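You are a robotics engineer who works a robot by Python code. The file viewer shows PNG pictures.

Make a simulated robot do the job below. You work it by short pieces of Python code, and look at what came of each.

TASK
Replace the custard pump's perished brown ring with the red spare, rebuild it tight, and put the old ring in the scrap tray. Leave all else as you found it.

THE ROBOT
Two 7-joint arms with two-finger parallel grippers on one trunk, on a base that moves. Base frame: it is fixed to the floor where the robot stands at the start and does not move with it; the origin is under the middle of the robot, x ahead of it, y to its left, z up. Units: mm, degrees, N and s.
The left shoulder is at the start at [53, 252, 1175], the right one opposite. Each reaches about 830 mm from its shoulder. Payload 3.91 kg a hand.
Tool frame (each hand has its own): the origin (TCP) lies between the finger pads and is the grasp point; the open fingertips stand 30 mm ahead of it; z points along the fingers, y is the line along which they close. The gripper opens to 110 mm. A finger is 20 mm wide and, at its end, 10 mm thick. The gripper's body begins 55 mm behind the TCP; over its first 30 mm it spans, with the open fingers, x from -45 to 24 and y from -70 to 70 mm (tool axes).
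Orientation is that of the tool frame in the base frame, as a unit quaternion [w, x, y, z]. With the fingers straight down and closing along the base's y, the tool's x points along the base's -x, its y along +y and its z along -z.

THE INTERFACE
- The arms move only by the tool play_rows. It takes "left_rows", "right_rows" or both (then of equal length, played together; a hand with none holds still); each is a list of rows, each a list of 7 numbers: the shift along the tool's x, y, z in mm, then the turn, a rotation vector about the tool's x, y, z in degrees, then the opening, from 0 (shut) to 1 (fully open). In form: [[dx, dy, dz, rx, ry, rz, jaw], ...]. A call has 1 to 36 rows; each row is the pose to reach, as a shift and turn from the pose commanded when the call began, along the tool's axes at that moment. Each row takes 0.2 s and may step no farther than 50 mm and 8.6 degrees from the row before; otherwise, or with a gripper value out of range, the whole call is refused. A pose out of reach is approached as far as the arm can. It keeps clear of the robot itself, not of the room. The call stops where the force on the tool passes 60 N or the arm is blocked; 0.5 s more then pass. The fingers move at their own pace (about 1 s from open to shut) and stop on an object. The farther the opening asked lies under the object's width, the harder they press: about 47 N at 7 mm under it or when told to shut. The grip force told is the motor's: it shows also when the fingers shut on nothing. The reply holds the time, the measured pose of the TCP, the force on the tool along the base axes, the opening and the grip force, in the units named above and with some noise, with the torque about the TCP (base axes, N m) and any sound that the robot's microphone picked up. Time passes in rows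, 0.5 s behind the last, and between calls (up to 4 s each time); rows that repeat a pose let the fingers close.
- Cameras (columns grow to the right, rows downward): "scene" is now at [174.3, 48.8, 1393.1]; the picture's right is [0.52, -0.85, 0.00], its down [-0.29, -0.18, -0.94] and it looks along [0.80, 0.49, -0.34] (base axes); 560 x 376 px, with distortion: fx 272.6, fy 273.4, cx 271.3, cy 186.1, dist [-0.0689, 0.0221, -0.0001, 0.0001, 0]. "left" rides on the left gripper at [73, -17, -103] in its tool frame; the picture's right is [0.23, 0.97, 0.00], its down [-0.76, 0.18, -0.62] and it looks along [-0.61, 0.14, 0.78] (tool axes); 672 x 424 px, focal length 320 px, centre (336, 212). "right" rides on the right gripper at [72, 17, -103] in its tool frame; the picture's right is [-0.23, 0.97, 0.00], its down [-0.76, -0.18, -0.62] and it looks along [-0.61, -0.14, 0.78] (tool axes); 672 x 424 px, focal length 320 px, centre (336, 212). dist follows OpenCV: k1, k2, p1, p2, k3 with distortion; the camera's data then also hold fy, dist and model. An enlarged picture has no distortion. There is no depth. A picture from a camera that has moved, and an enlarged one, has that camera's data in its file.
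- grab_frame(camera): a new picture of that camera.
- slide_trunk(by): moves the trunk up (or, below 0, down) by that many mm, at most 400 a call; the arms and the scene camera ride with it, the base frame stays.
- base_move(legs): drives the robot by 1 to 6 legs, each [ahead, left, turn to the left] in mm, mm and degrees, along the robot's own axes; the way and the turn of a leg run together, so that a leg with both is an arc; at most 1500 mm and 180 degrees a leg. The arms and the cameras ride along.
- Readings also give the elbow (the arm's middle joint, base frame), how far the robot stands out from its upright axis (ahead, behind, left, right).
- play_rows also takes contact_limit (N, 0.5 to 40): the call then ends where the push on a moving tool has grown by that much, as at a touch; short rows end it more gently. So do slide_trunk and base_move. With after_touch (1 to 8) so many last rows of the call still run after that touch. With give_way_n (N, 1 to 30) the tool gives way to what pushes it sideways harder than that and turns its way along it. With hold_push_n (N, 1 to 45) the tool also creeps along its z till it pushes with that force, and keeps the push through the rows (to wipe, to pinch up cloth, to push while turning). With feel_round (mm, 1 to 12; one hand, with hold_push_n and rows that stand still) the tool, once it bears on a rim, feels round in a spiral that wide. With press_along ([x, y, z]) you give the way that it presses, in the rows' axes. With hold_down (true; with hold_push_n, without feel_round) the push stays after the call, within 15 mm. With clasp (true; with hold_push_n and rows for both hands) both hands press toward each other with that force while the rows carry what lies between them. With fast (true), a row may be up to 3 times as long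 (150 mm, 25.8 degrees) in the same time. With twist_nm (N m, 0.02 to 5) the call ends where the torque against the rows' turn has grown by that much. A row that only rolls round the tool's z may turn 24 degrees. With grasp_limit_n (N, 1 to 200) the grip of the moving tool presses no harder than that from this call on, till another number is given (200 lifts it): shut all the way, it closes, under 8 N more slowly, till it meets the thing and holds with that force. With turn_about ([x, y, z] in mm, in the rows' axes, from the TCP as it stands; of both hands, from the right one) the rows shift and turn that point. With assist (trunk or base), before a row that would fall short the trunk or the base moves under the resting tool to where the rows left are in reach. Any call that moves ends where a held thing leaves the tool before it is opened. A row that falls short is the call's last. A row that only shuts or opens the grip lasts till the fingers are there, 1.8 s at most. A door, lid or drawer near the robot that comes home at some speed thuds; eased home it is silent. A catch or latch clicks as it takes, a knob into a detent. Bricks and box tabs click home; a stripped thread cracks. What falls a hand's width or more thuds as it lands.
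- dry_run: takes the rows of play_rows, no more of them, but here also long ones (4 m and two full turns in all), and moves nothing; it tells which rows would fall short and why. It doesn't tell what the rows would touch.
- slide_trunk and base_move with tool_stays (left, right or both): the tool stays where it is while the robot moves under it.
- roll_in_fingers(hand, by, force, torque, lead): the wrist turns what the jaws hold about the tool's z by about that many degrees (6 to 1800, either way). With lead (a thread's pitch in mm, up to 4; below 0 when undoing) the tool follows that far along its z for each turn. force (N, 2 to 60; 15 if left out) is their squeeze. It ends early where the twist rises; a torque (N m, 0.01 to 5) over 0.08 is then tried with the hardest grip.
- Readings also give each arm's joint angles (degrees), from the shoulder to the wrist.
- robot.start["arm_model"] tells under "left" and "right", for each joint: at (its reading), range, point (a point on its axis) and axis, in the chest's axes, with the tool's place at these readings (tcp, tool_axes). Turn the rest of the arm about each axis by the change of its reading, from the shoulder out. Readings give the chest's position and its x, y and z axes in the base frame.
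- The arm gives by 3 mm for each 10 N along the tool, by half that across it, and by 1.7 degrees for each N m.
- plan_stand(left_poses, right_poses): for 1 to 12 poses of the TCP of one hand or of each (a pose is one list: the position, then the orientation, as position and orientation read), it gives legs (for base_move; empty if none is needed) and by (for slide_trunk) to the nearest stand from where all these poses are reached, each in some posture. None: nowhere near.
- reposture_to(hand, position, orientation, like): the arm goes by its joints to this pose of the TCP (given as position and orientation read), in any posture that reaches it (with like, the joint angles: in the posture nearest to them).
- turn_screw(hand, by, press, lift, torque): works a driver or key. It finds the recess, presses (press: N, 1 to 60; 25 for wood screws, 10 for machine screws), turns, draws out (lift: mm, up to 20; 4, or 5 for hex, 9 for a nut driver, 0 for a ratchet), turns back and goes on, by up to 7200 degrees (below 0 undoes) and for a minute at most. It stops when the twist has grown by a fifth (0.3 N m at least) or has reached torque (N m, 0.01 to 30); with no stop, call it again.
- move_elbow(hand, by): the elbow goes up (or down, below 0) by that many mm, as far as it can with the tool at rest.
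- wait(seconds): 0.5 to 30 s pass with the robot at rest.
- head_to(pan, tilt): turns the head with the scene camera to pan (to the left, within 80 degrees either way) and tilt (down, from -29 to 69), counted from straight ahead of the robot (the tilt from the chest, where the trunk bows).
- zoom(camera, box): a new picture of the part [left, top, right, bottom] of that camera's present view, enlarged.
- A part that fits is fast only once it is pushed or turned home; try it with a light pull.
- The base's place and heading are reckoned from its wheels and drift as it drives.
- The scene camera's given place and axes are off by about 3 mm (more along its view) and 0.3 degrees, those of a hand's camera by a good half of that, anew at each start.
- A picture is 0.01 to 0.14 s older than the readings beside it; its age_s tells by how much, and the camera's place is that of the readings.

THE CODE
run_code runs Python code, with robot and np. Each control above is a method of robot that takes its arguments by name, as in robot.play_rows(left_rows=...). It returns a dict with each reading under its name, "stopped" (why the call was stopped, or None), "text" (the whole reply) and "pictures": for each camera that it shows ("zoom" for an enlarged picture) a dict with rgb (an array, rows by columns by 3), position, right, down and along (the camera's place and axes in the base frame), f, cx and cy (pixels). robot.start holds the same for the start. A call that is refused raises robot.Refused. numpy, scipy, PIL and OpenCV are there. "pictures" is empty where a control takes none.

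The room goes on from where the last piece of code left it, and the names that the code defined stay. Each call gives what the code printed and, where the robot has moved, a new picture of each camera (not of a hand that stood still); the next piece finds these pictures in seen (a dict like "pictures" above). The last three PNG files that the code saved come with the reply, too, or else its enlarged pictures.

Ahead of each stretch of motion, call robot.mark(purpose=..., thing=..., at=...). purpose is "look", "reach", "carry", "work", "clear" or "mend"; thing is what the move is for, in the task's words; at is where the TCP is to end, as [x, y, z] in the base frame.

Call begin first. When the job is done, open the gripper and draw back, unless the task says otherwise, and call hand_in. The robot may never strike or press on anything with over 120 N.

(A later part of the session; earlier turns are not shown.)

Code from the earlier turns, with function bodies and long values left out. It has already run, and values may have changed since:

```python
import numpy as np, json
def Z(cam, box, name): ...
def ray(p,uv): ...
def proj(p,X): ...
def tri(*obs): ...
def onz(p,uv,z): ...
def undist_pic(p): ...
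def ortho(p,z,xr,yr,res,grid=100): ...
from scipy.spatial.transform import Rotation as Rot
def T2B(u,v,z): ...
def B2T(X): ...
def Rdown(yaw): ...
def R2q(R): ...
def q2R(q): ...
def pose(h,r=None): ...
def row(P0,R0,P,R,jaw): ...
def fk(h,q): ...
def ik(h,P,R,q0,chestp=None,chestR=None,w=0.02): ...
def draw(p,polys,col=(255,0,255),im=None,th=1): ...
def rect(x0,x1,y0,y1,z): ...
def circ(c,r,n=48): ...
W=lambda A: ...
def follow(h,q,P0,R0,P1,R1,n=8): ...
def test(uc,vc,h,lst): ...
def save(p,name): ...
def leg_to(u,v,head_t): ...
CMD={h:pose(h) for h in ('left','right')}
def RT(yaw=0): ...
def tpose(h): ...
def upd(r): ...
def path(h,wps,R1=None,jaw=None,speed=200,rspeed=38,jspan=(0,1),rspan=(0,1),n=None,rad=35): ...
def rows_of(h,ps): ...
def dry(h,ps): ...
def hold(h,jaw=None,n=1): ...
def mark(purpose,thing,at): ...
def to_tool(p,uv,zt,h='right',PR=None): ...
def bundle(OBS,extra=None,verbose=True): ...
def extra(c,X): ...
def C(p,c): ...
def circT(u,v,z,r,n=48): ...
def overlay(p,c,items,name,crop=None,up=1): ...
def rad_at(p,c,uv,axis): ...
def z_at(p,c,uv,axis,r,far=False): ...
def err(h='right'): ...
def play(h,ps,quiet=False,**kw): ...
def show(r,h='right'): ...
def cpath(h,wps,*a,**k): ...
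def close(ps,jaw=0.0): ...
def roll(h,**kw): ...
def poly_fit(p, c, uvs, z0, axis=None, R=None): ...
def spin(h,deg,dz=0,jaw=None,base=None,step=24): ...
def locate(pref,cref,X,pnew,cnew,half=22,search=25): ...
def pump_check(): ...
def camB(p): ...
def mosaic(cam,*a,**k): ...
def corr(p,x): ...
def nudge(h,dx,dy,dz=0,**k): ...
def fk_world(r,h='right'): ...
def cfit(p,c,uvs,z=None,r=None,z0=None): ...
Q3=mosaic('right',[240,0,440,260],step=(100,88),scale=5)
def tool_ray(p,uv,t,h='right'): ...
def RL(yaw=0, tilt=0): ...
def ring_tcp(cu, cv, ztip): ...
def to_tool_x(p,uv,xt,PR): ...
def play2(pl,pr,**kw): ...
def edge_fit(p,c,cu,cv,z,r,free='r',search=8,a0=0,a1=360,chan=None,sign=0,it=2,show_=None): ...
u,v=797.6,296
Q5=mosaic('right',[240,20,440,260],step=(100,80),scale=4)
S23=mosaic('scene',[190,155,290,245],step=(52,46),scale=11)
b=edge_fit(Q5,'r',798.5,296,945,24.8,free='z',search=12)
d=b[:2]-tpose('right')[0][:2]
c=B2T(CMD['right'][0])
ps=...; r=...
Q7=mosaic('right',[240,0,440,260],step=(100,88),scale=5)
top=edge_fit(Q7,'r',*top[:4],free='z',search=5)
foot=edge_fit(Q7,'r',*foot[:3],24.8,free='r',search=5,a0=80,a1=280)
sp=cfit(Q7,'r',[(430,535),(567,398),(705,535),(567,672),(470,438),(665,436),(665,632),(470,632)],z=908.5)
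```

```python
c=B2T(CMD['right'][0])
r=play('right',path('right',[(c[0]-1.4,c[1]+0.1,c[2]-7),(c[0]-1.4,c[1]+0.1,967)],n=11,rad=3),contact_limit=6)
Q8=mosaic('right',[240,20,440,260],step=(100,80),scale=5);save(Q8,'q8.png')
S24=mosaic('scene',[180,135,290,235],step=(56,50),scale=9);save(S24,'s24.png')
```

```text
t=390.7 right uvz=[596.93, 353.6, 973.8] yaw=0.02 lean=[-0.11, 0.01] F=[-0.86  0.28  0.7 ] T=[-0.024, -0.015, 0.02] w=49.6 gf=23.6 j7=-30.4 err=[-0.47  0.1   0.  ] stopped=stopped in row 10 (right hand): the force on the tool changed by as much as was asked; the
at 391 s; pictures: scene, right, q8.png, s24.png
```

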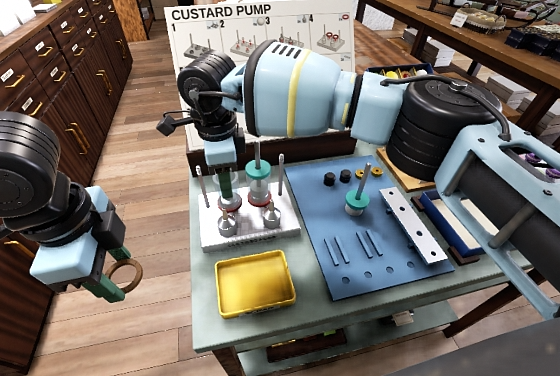

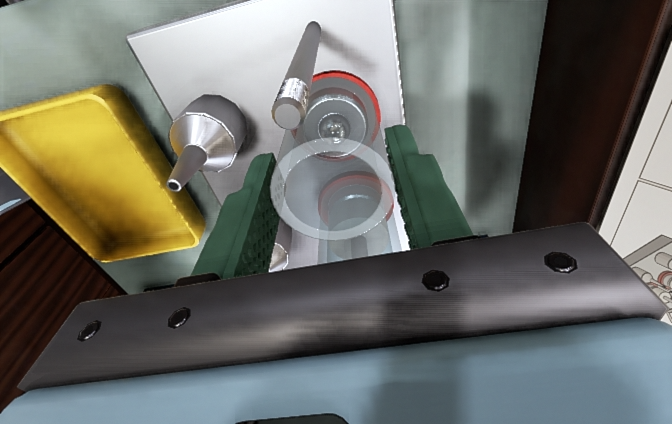

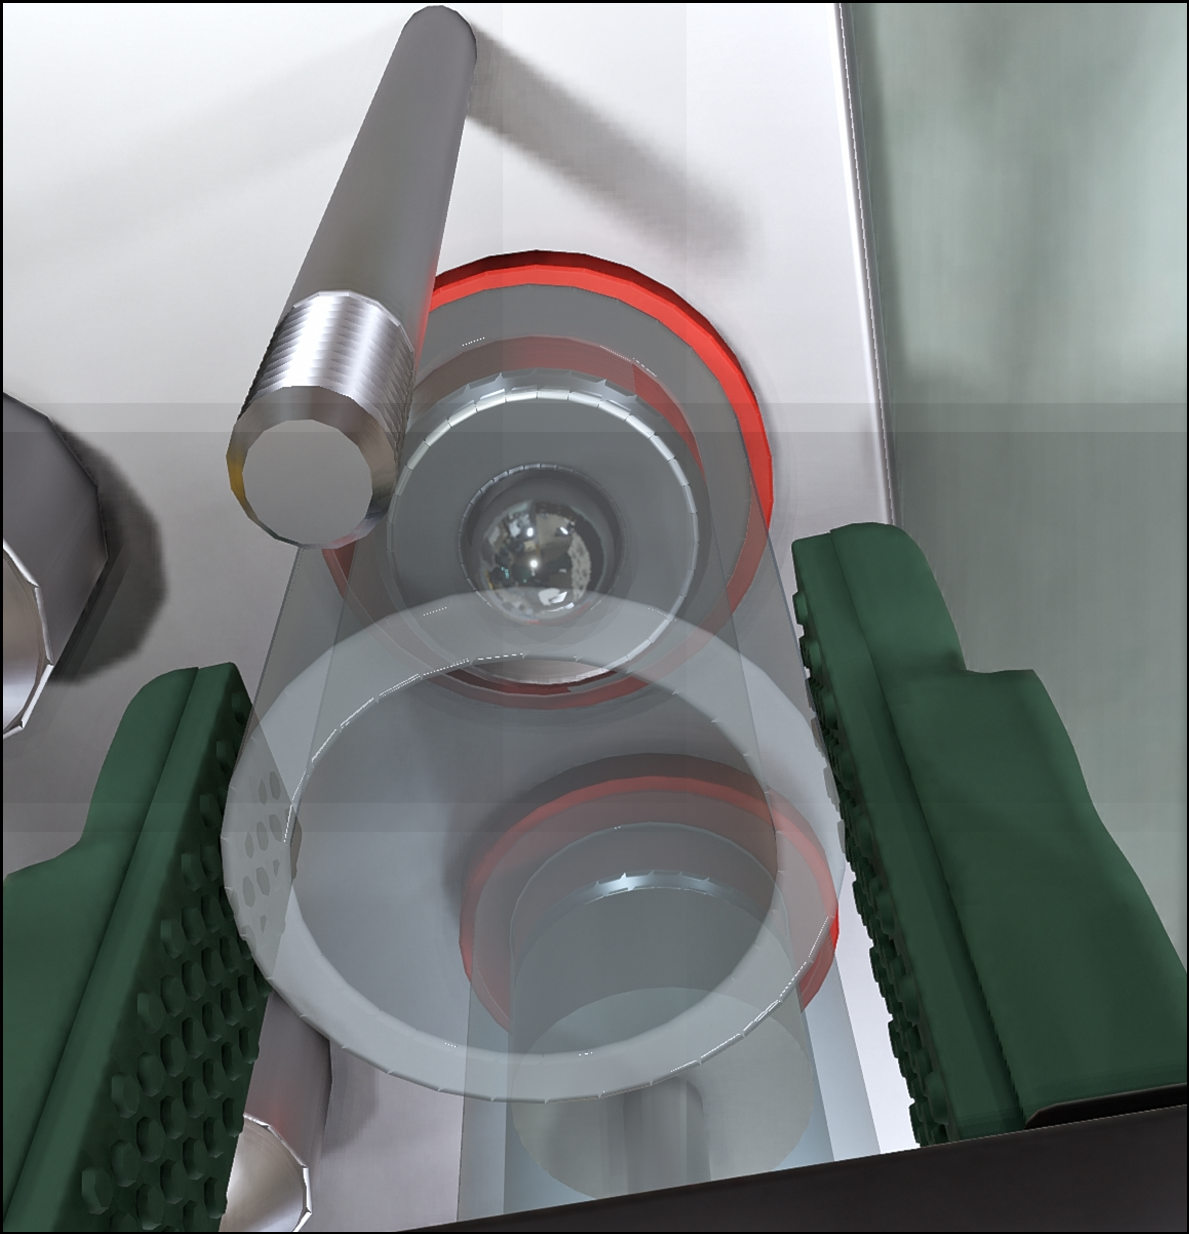

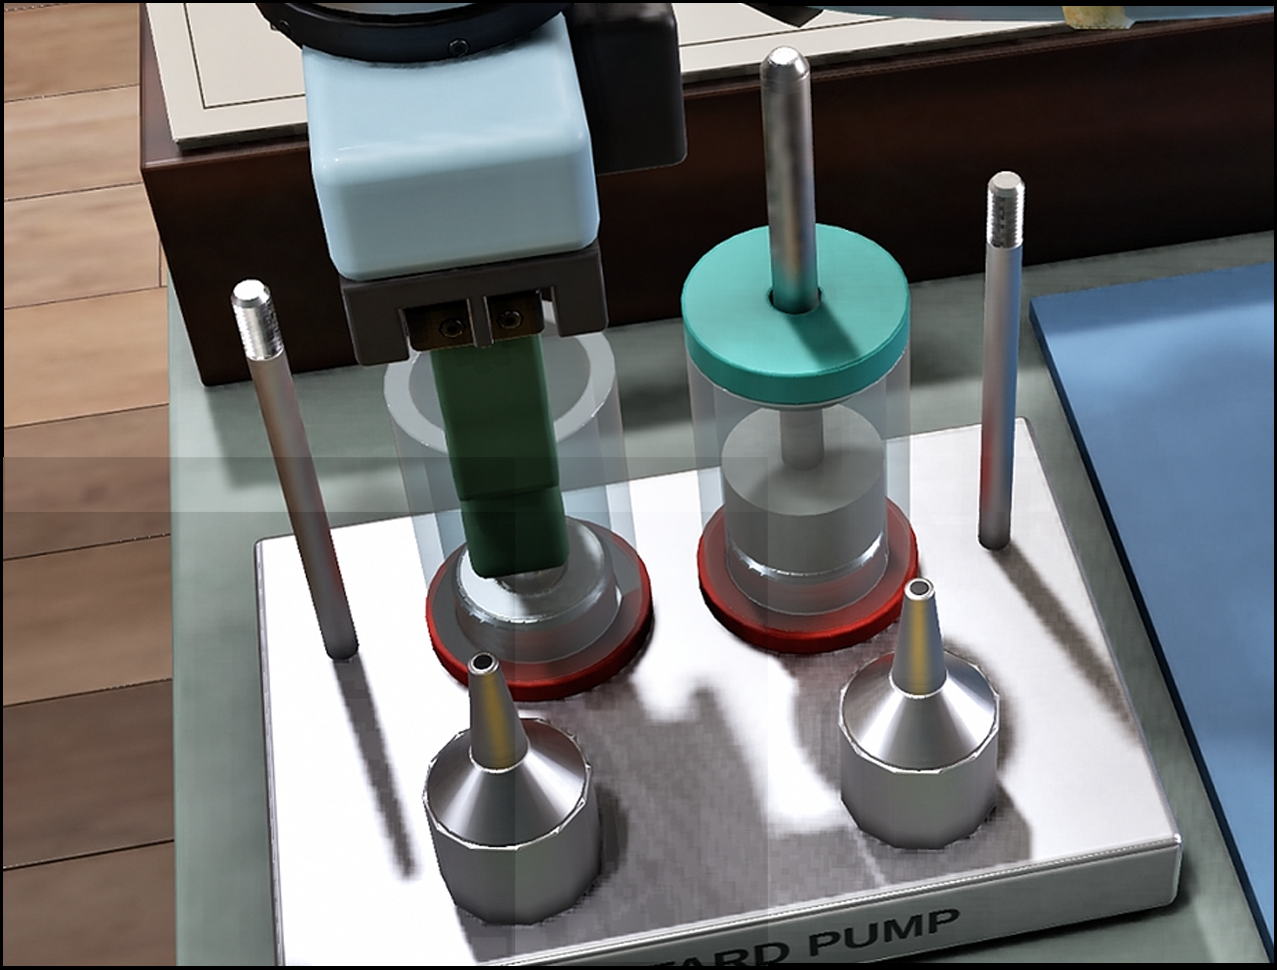

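```python
mark('clear','left barrel',(597.5,353.5,1030))
r=play('right',hold('right',62/110))
u,v=867.5,292.3
mark('reach','left piston rod',(u,v,1006))
c=B2T(CMD['right'][0])
ps=path('right',[(c[0],c[1],1035),(615,282,1050),(u,v,1058),(u,v,1034)],RT(0),jaw=26/110,jspan=(0.35,0.7),rad=35,speed=200)
r=play('right',ps)
P5=mosaic('right',[270,30,400,215],step=(130,62),scale=6);save(P5,'p5.png')
S25=mosaic('scene',[190,155,290,245],step=(52,46),scale=11);save(S25,'s25.png')
```

```text
t=391.2 right uvz=[597.28, 354.35, 973.6] yaw=0.02 lean=[-0.11, 0.01] F=[ 0.28 -1.59 -0.1 ] T=[-0.002, -0.01, 0.0] w=62.5 gf=0.1 j7=-30.7 err=[-0.12  0.85 -0.2 ] stopped=
    left_mean force : [-0.25, -0.35, -0.11]
    right_mean force : [0.06, -0.18, -0.04]
t=394.5 right uvz=[867.24, 291.0, 1032.6] yaw=-0.21 lean=[-0.43, 0.28] F=[ 0.   0.  -0.4] T=[0.002, 0.01, 0.01] w=26.4 gf=0.1 j7=-40.9 err=[-0.26 -1.3  -1.4 ] stopped=
at 394 s; pictures: scene, right, p5.png, s25.png
```

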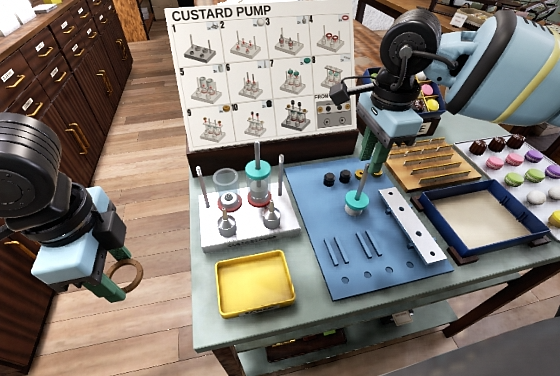

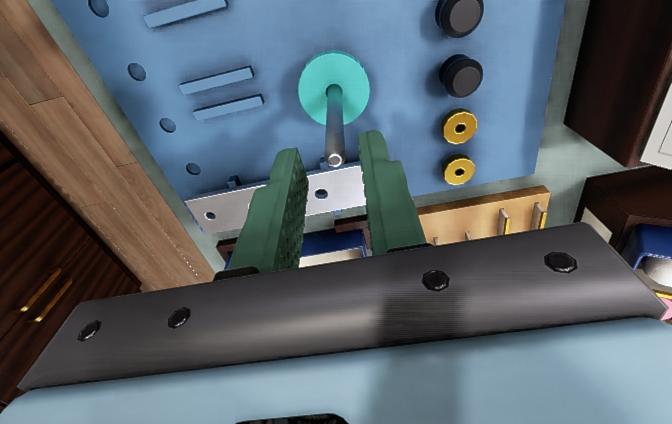

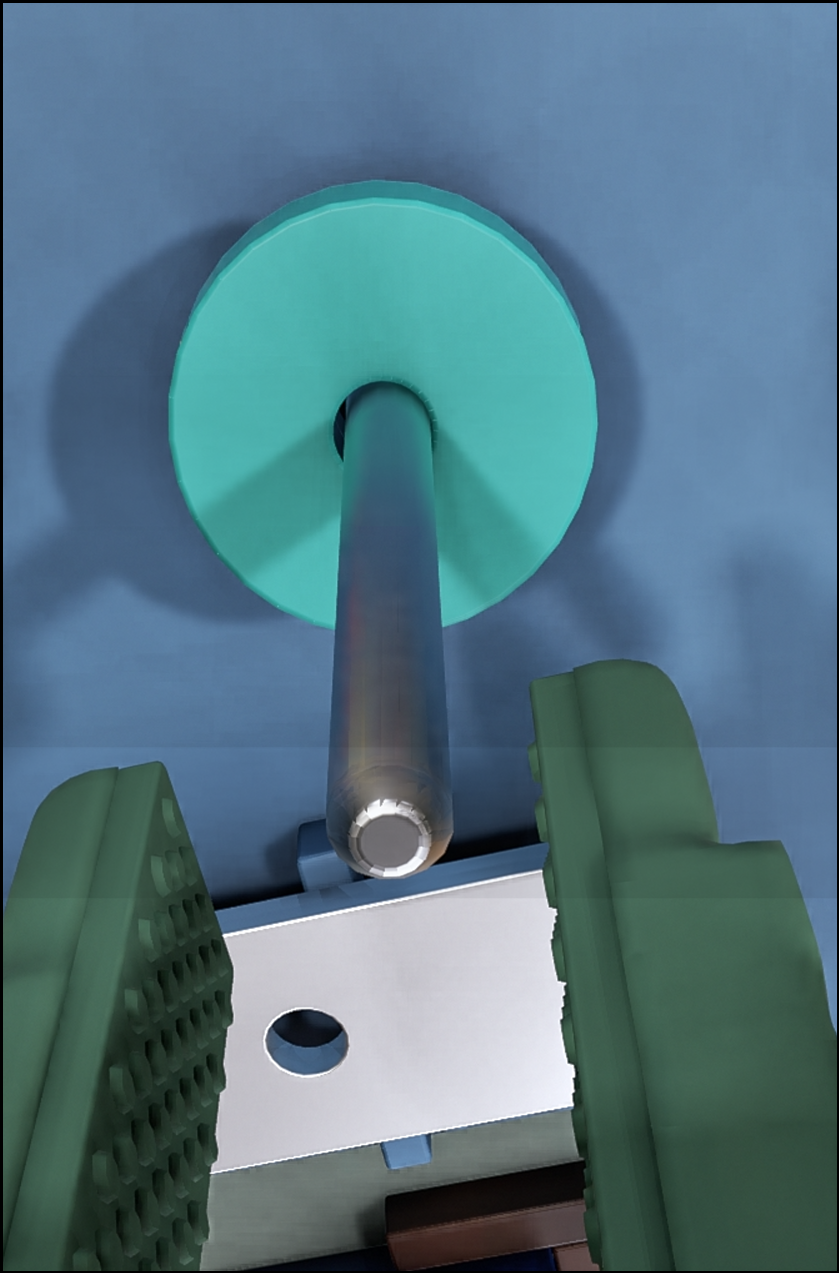

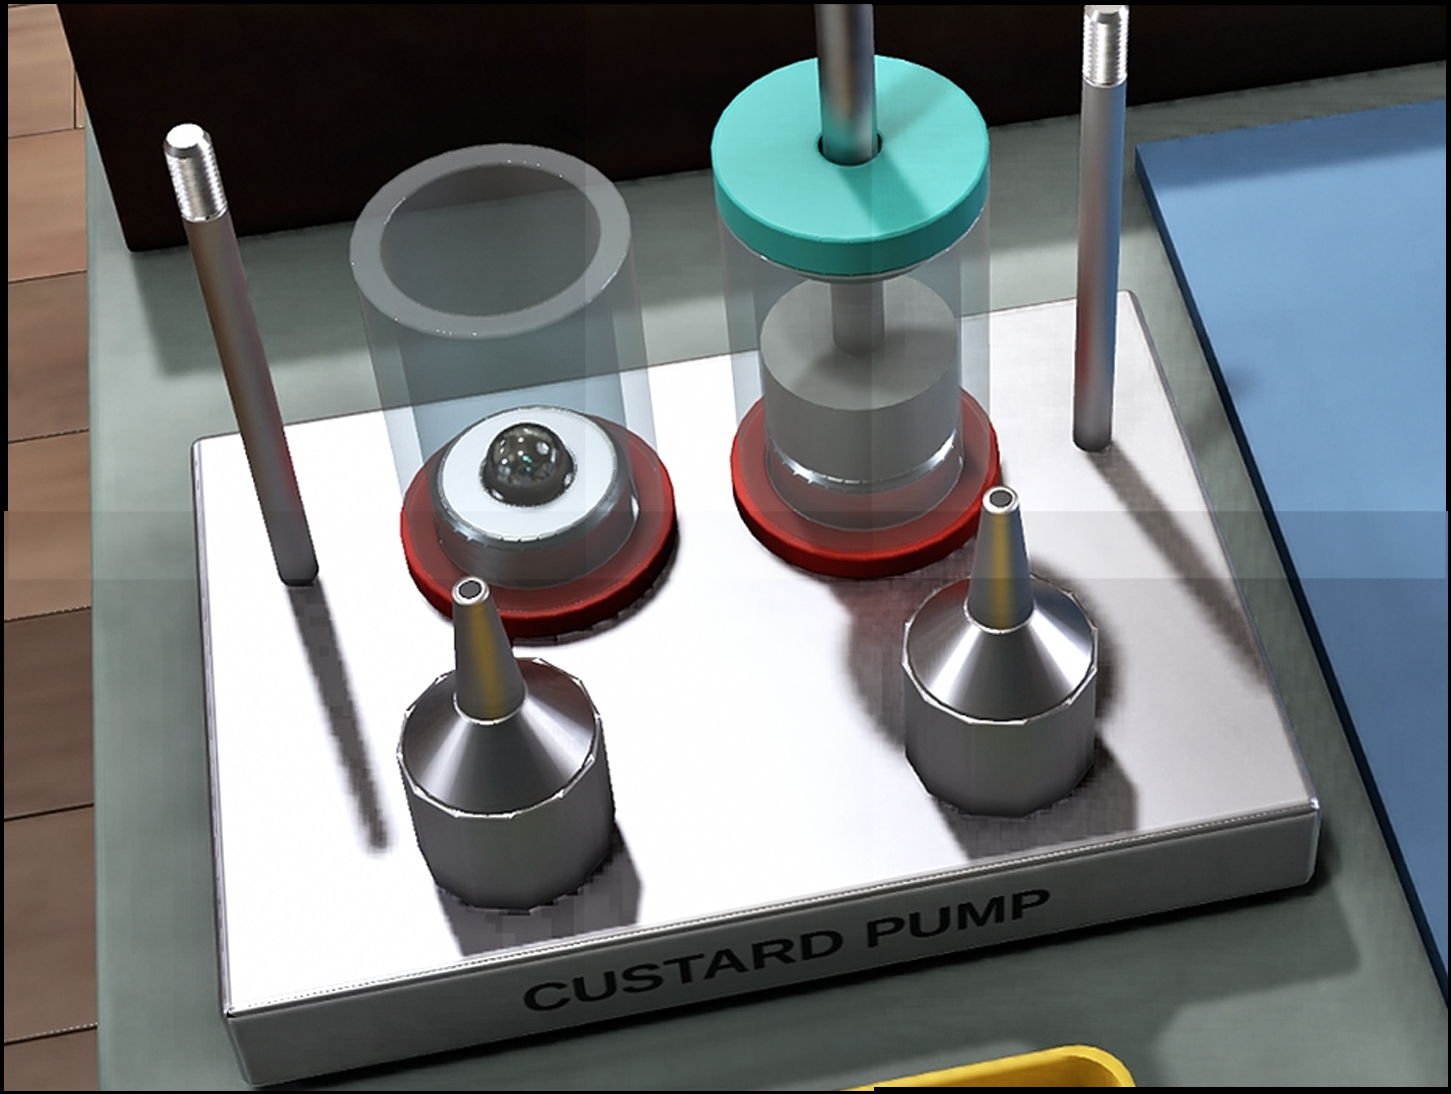

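```python
q=C(P5,'r');X=B2T(onz(q,(390,842),1004.5));print('rod top',X,'cap',edge_fit(P5,'r',867.5,292,907.5,24.8,free='z',search=14))
d=X[:2]-tpose('right')[0][:2];c=B2T(CMD['right'][0]);print(d)
r=play('right',close(path('right',[(c[0]+0.5*d[0],c[1]+0.7*d[1],1006)],speed=70,jaw=18/110)),grasp_limit_n=40)
c=B2T(CMD['right'][0])
mark('carry','left piston with its cap',(599.3,353.5,1047))
if 7<r['right_grip_width']<12:
    ps=path('right',[(c[0],c[1],1128),(640,292,1138),(601,345,1138),(599.3,353.5,1126),(599.3,353.5,1114)],RT(0),rad=60,speed=170)
    for P,R,j in ps: print(B2T(P),end=' ')
    r=play('right',ps)
P6=mosaic('right',[270,10,400,215],step=(130,70),scale=6);save(P6,'p6.png')
S26=mosaic('scene',[195,125,265,215],step=(36,30),scale=14);save(S26,'s26.png')
```

```text
rod top [ 867.73  292.22 1004.5 ] cap [866.65 292.01 909.5   24.8    0.05  83.  ]
[0.49 1.22]
t=396.4 right uvz=[869.86, 293.31, 1004.5] yaw=-0.21 lean=[-0.33, 0.15] F=[ 0.27 -0.16  0.1 ] T=[-0.059, 0.012, 0.02] w=8.8 gf=40.9 j7=-41.4 err=[ 2.12  0.16 -1.5 ] stopped=
[ 867.75  293.15 1009.03] [ 867.75  293.15 1018.11] [ 867.75  293.15 1033.26] [ 867.75  293.15 1054.46] [ 866.8   293.15 1081.67] [ 854.88  293.09 1111.12] [ 827.39  292.95 1127.75] [ 794.94  292.78 1131.2 ] [ 762.27  292.62 1132.63] [ 729.59  292.45 1134.07] [ 696.91  292.34 1135.5 ] [ 664.4   295.13 1136.83] [ 634.28  305.99 1137.8 ] [ 615.47  325.39 1137.88] [ 603.54  342.73 1135.7 ] [ 599.56  352.18 1125.98] [ 599.3   353.49 1117.03] [ 599.3  353.5 1114. ] t=398.8 right uvz=[788.48, 292.03, 1128.9] yaw=-0.09 lean=[-0.31, 0.38] F=[ 0.71 -0.05 -0.4 ] T=[-0.002, -0.01, 0.03] w=0.0 gf=36.1 j7=-32.7 err=[0. 0. 0.] stopped=stopped in row 10 (right hand): the held thing left the tool; the commanded pose is now th
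at 399 s; pictures: scene, right, p6.png, s26.png
```

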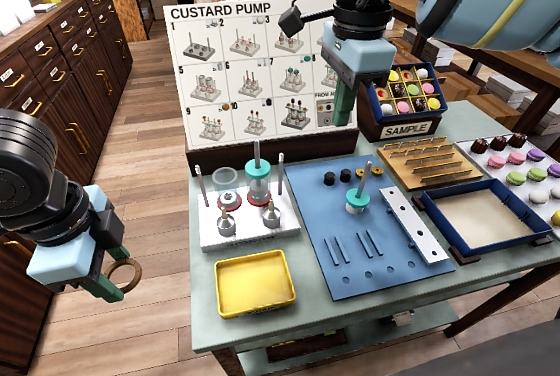

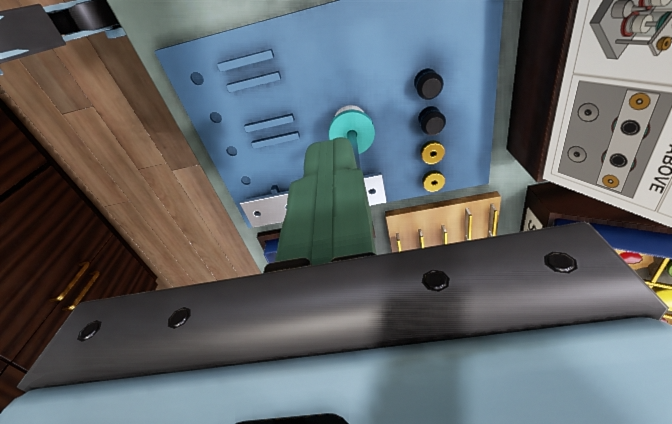

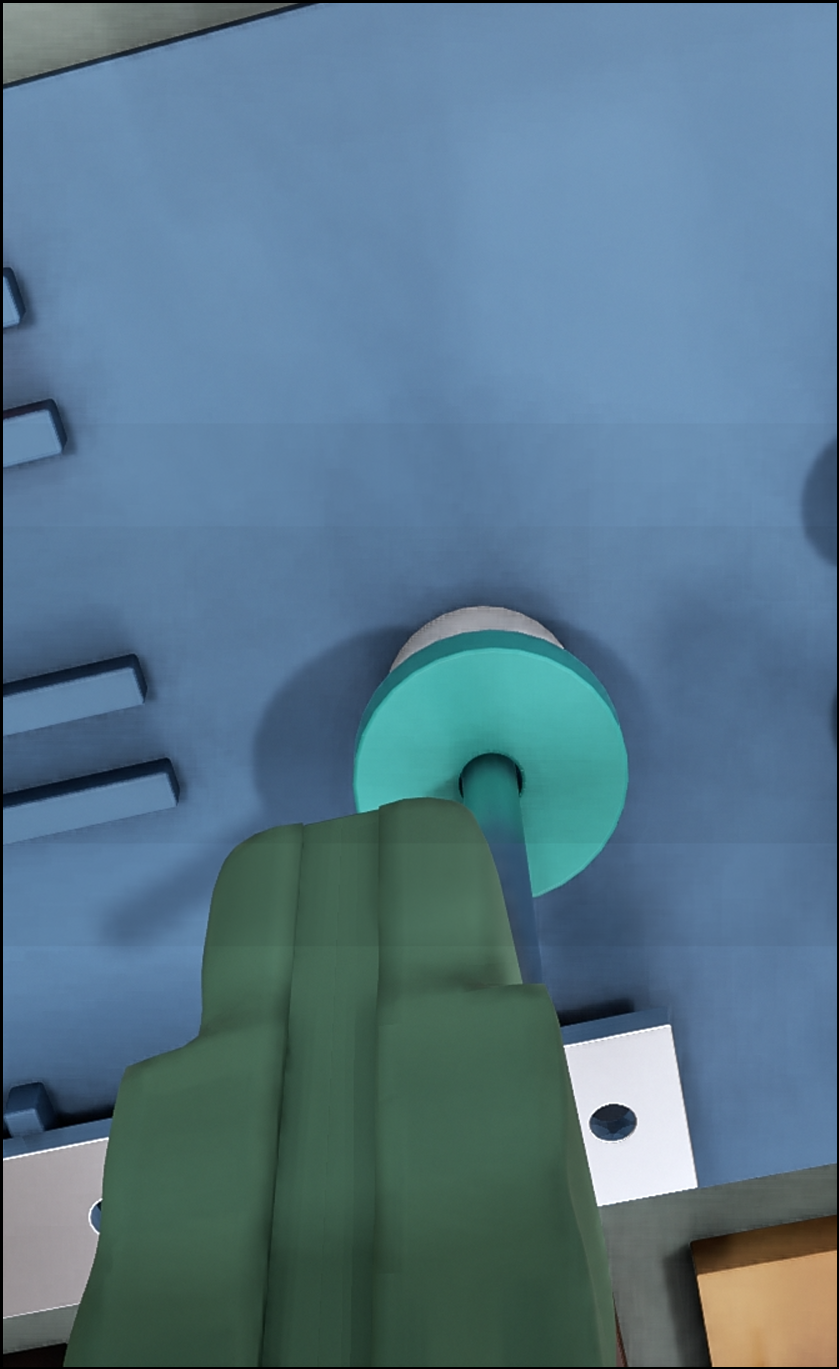

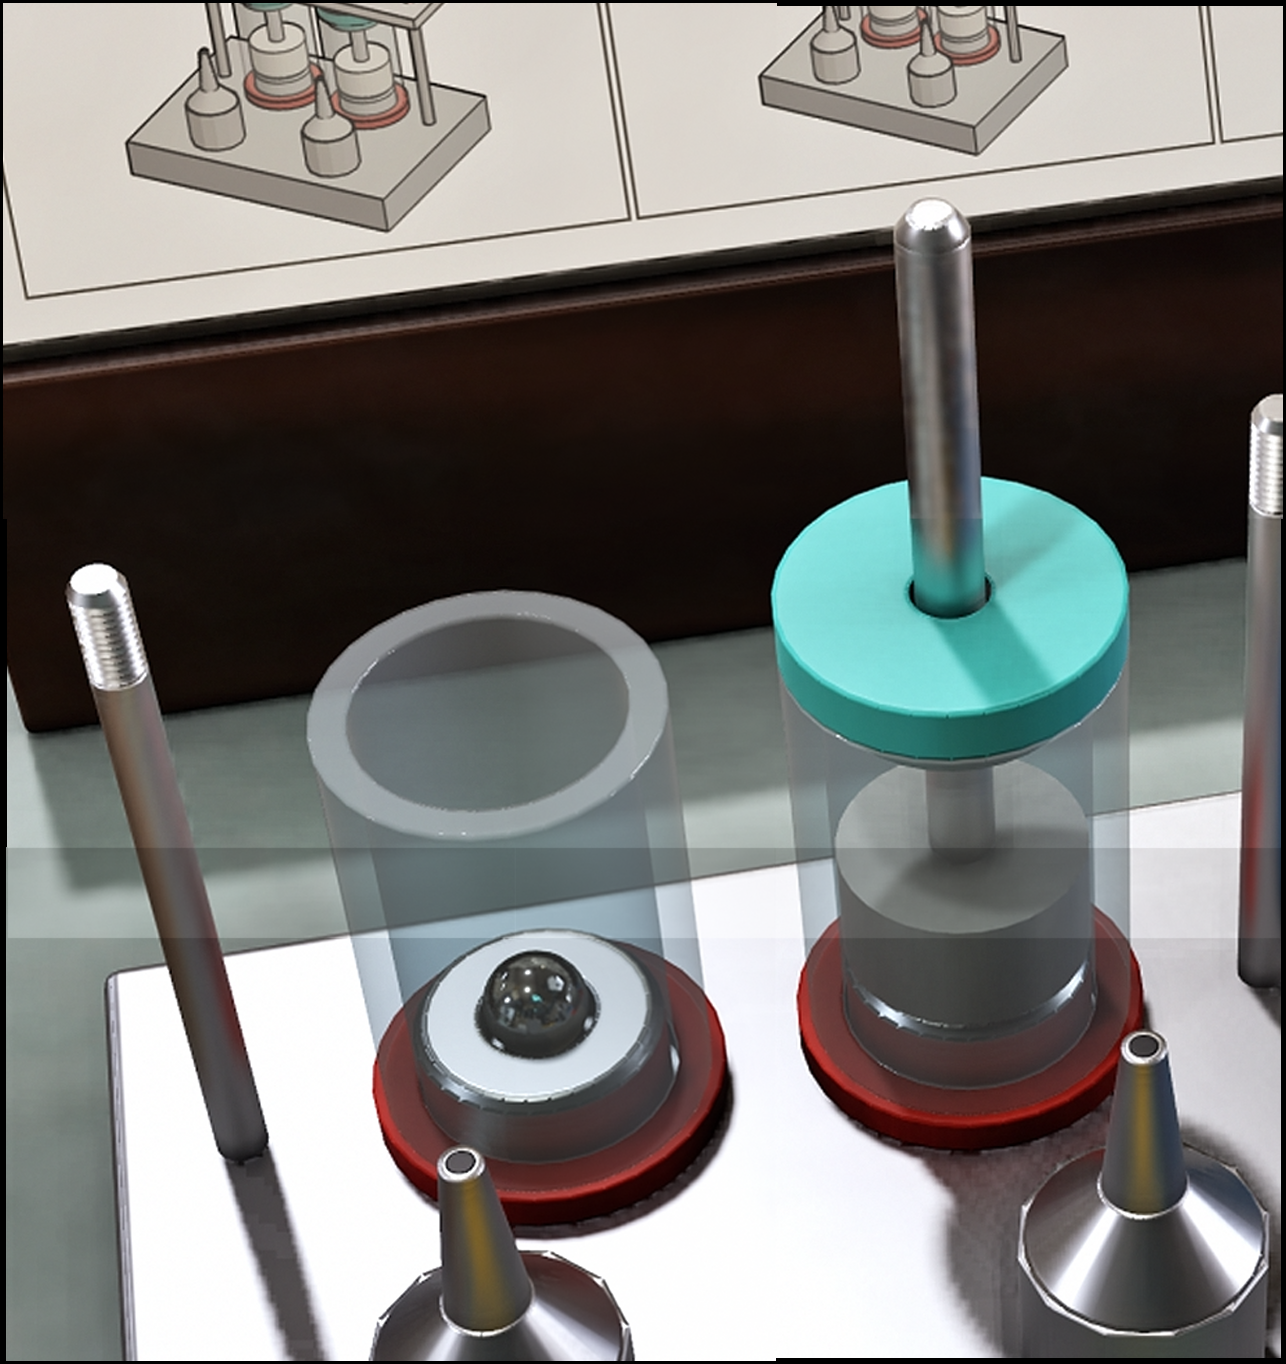

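```python
print(r['text'])
print('cap now',edge_fit(P6,'r',867.5,292,908.5,24.8,free='r',search=25,a0=20,a1=250,it=3))
S27=mosaic('scene',[320,150,400,225],step=(40,38),scale=12);save(S27,'s27.png')
P7=mosaic('right',[290,95,390,190],step=(50,48),scale=9);save(P7,'p7.png')
```

```text
time_s: 398.8
left_position: [383.9, 258.4, 1001.8]
left_orientation: [0.024, -0.101, 0.995, 0.002]
left_contact_force: [-0.1, 0.2, 0.5]
left_torque: [0.03, -0.04, 0.0]
left_grip_width: 52.9
left_grasp_force: 17.2
left_joint angles: [121.5, 43.1, -93.9, 123.2, 96.0, -85.3, -11.6]
left_elbow: [101.5, 108.1, 1197.4]
right_position: [712.1, 447.1, 1128.9]
right_orientation: [-0.003, -0.102, 0.995, 0.003]
right_contact_force: [0.7, 0.1, -0.4]
right_torque: [0.0, -0.01, 0.03]
right_grip_width: 0.0
right_grasp_force: 36.1
right_joint angles: [129.3, 39.9, -85.4, 93.9, -77.1, 103.2, -32.7]
right_elbow: [977.9, 310.7, 1240.8]
right joints allow a turn about the tool's z of: [210.0, -140.0]
trunk travel left (down, up): [-432.0, 83.0]
robot x, y, heading: [620.2, -100.4, 102.9]
stands out: [567.0, 280.0, 521.0, 513.0]
chest position: [611.7, -61.8, 1174.5]
chest axes: [[-0.2049, 0.8915, -0.4041], [-0.9747, -0.2235, 0.0011], [-0.0894, 0.3941, 0.9147]]
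head pan, tilt: [-14.1, 46.0]
stopped in row 10 (right hand): the held thing left the tool; the commanded pose is now the measured one
cap now [867.34 294.3  908.5   24.77   0.04  58.  ]
at 399 s; pictures: s27.png, p7.png
```

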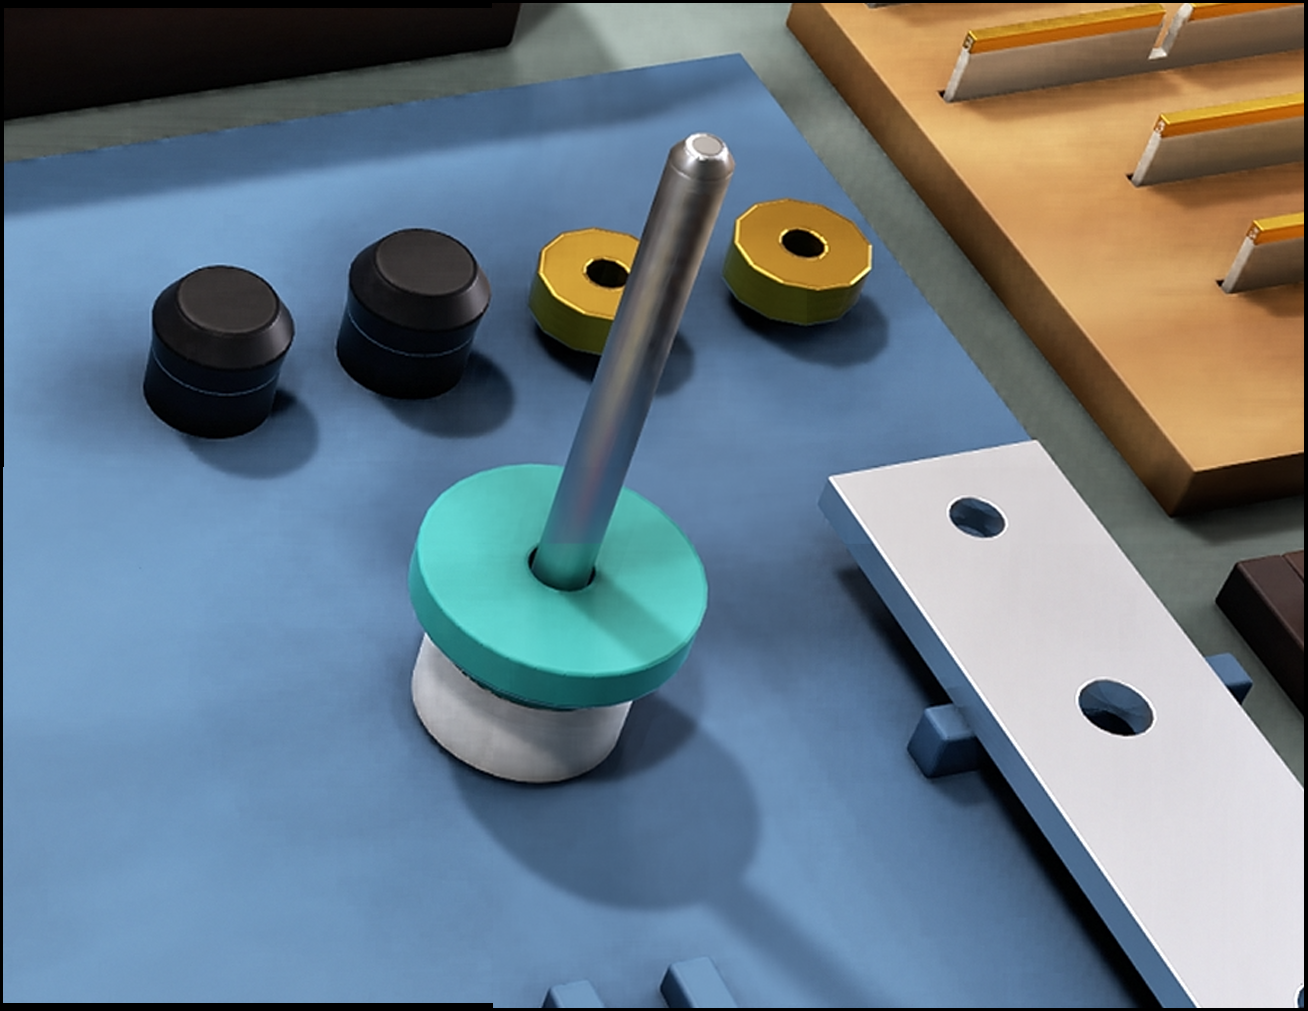

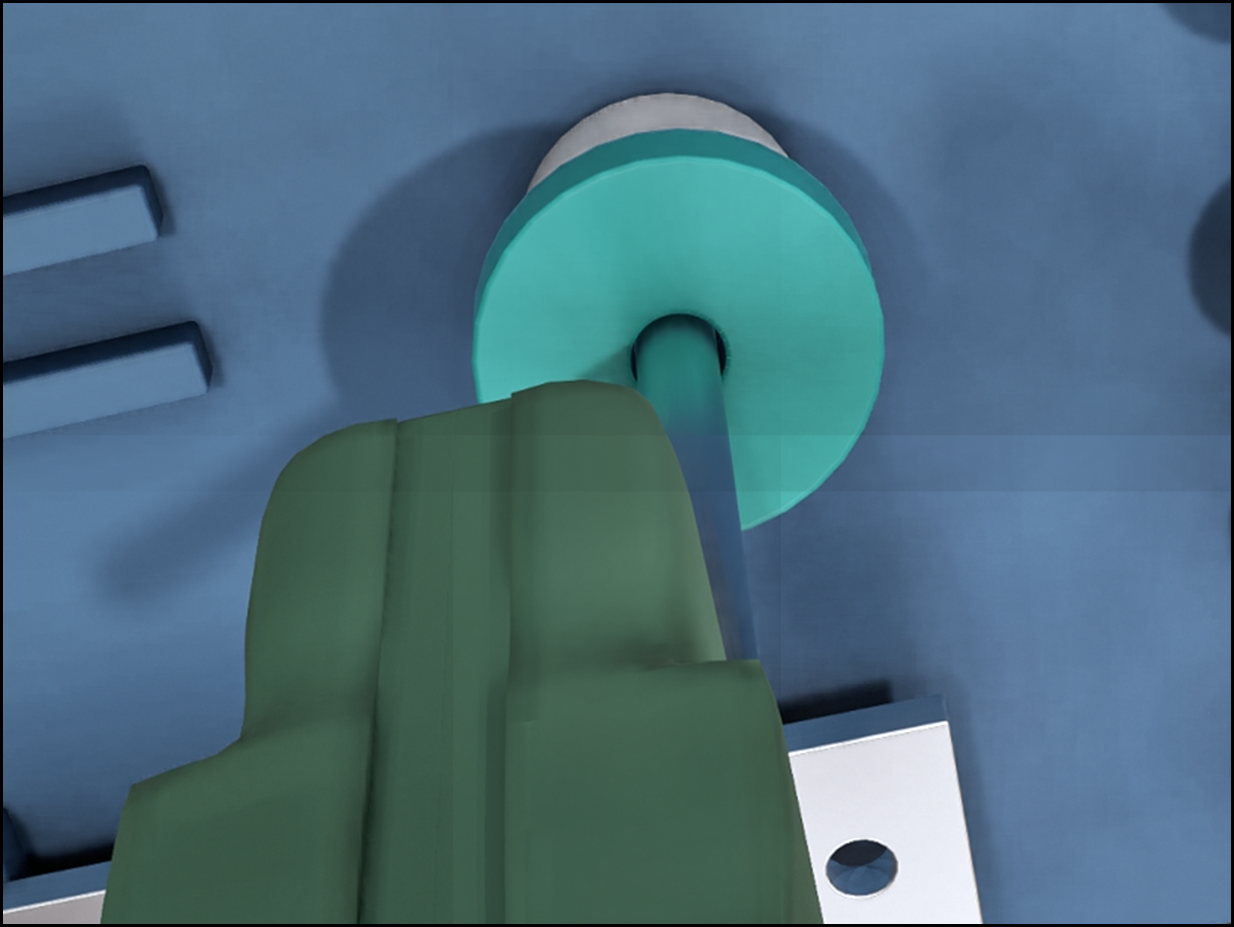

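```python
u,v=867.6,293.8
mark('mend','left piston rod',(u,v,1002))
ps=path('right',[(u,v,1085),(u,v,1034)],RT(0),jaw=26/110,jspan=(0,0.5),rad=40,speed=150)
r=play('right',ps);print(r['chest position'])
P8=mosaic('right',[270,30,400,215],step=(130,62),scale=6);save(P8,'p8.png')
```

```text
t=400.5 right uvz=[867.02, 292.89, 1035.3] yaw=-0.09 lean=[0.29, -0.49] F=[-0.53 -0.09 -0.1 ] T=[0.022, 0.006, 0.01] w=26.2 gf=0.0 j7=-41.4 err=[-0.58 -0.91  1.3 ] stopped=
[610.8, -60.3, 1174.3]
at 401 s; pictures: scene, right, p8.png
```

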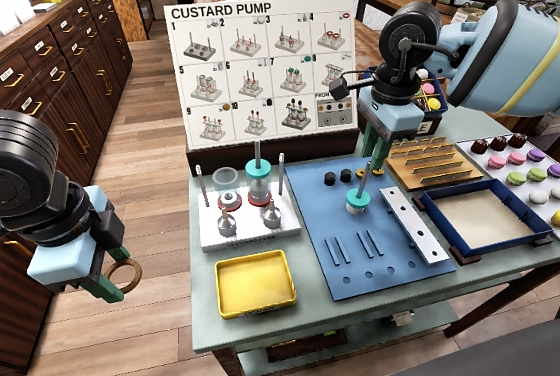

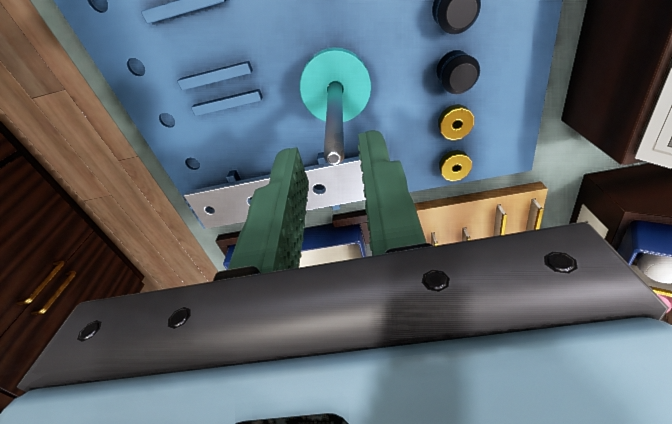

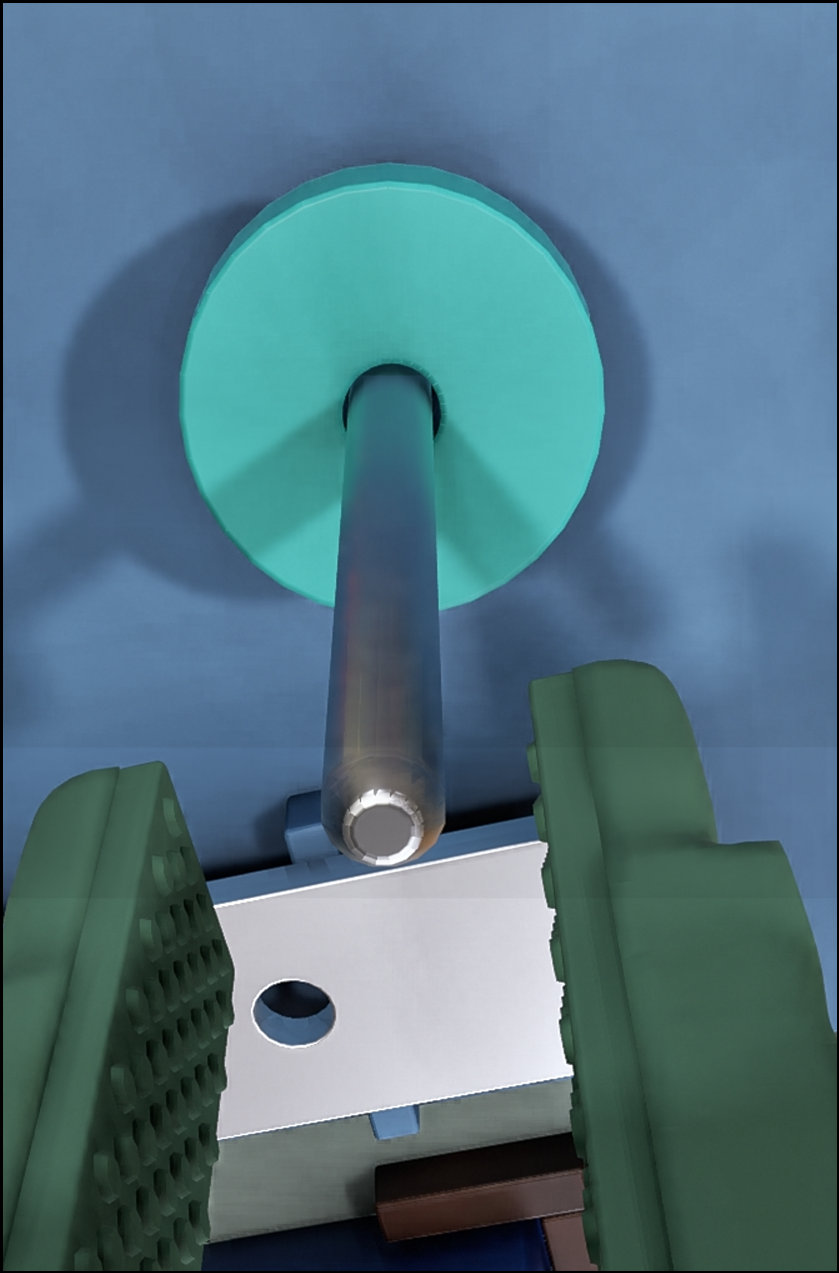

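```python
X=B2T(onz(C(P8,'r'),(383,828),1004.5));d=X[:2]-tpose('right')[0][:2];print(X,d)
CMD['right']=(CMD['right'][0],Rot.from_matrix(np.array([CMD['right'][1],pose('right')[1],pose('right')[1]])).mean().as_matrix())
c=B2T(CMD['right'][0])
r=play('right',close(path('right',[(c[0]+0.6*d[0],c[1]+0.7*d[1],1001)],RT(0),speed=70,jaw=18/110)),grasp_limit_n=30)
P9=mosaic('right',[270,30,400,215],step=(130,62),scale=6)
c=B2T(CMD['right'][0])
r=play('right',path('right',[(c[0],c[1],1015)],n=6),contact_limit=8);print(r['chest position'])
P10=mosaic('right',[270,30,400,215],step=(130,62),scale=6)
save(np.hstack([P9['rgb'],P10['rgb']]),'p9.png')
S27=mosaic('scene',[320,150,400,225],step=(80,38),scale=8);save(S27,'s27.png')
```

```text
[ 868.01  293.14 1004.5 ] [1.   0.25]
t=402.3 right uvz=[868.76, 292.93, 1003.0] yaw=0.02 lean=[-0.09, 0.24] F=[-0.08  0.12  0.4 ] T=[0.029, -0.006, -0.01] w=9.0 gf=28.9 j7=-41.3 err=[ 0.56 -1.05  2.  ] stopped=
t=403.8 right uvz=[866.7, 294.79, 1015.6] yaw=0.02 lean=[-0.09, 0.24] F=[-0.56 -0.7  -1.9 ] T=[0.002, 0.01, -0.01] w=9.0 gf=28.7 j7=-41.2 err=[-1.5   0.82  0.6 ] stopped=
[611.0, -61.8, 1175.6]
at 404 s; pictures: scene, right, p9.png, s27.png
```

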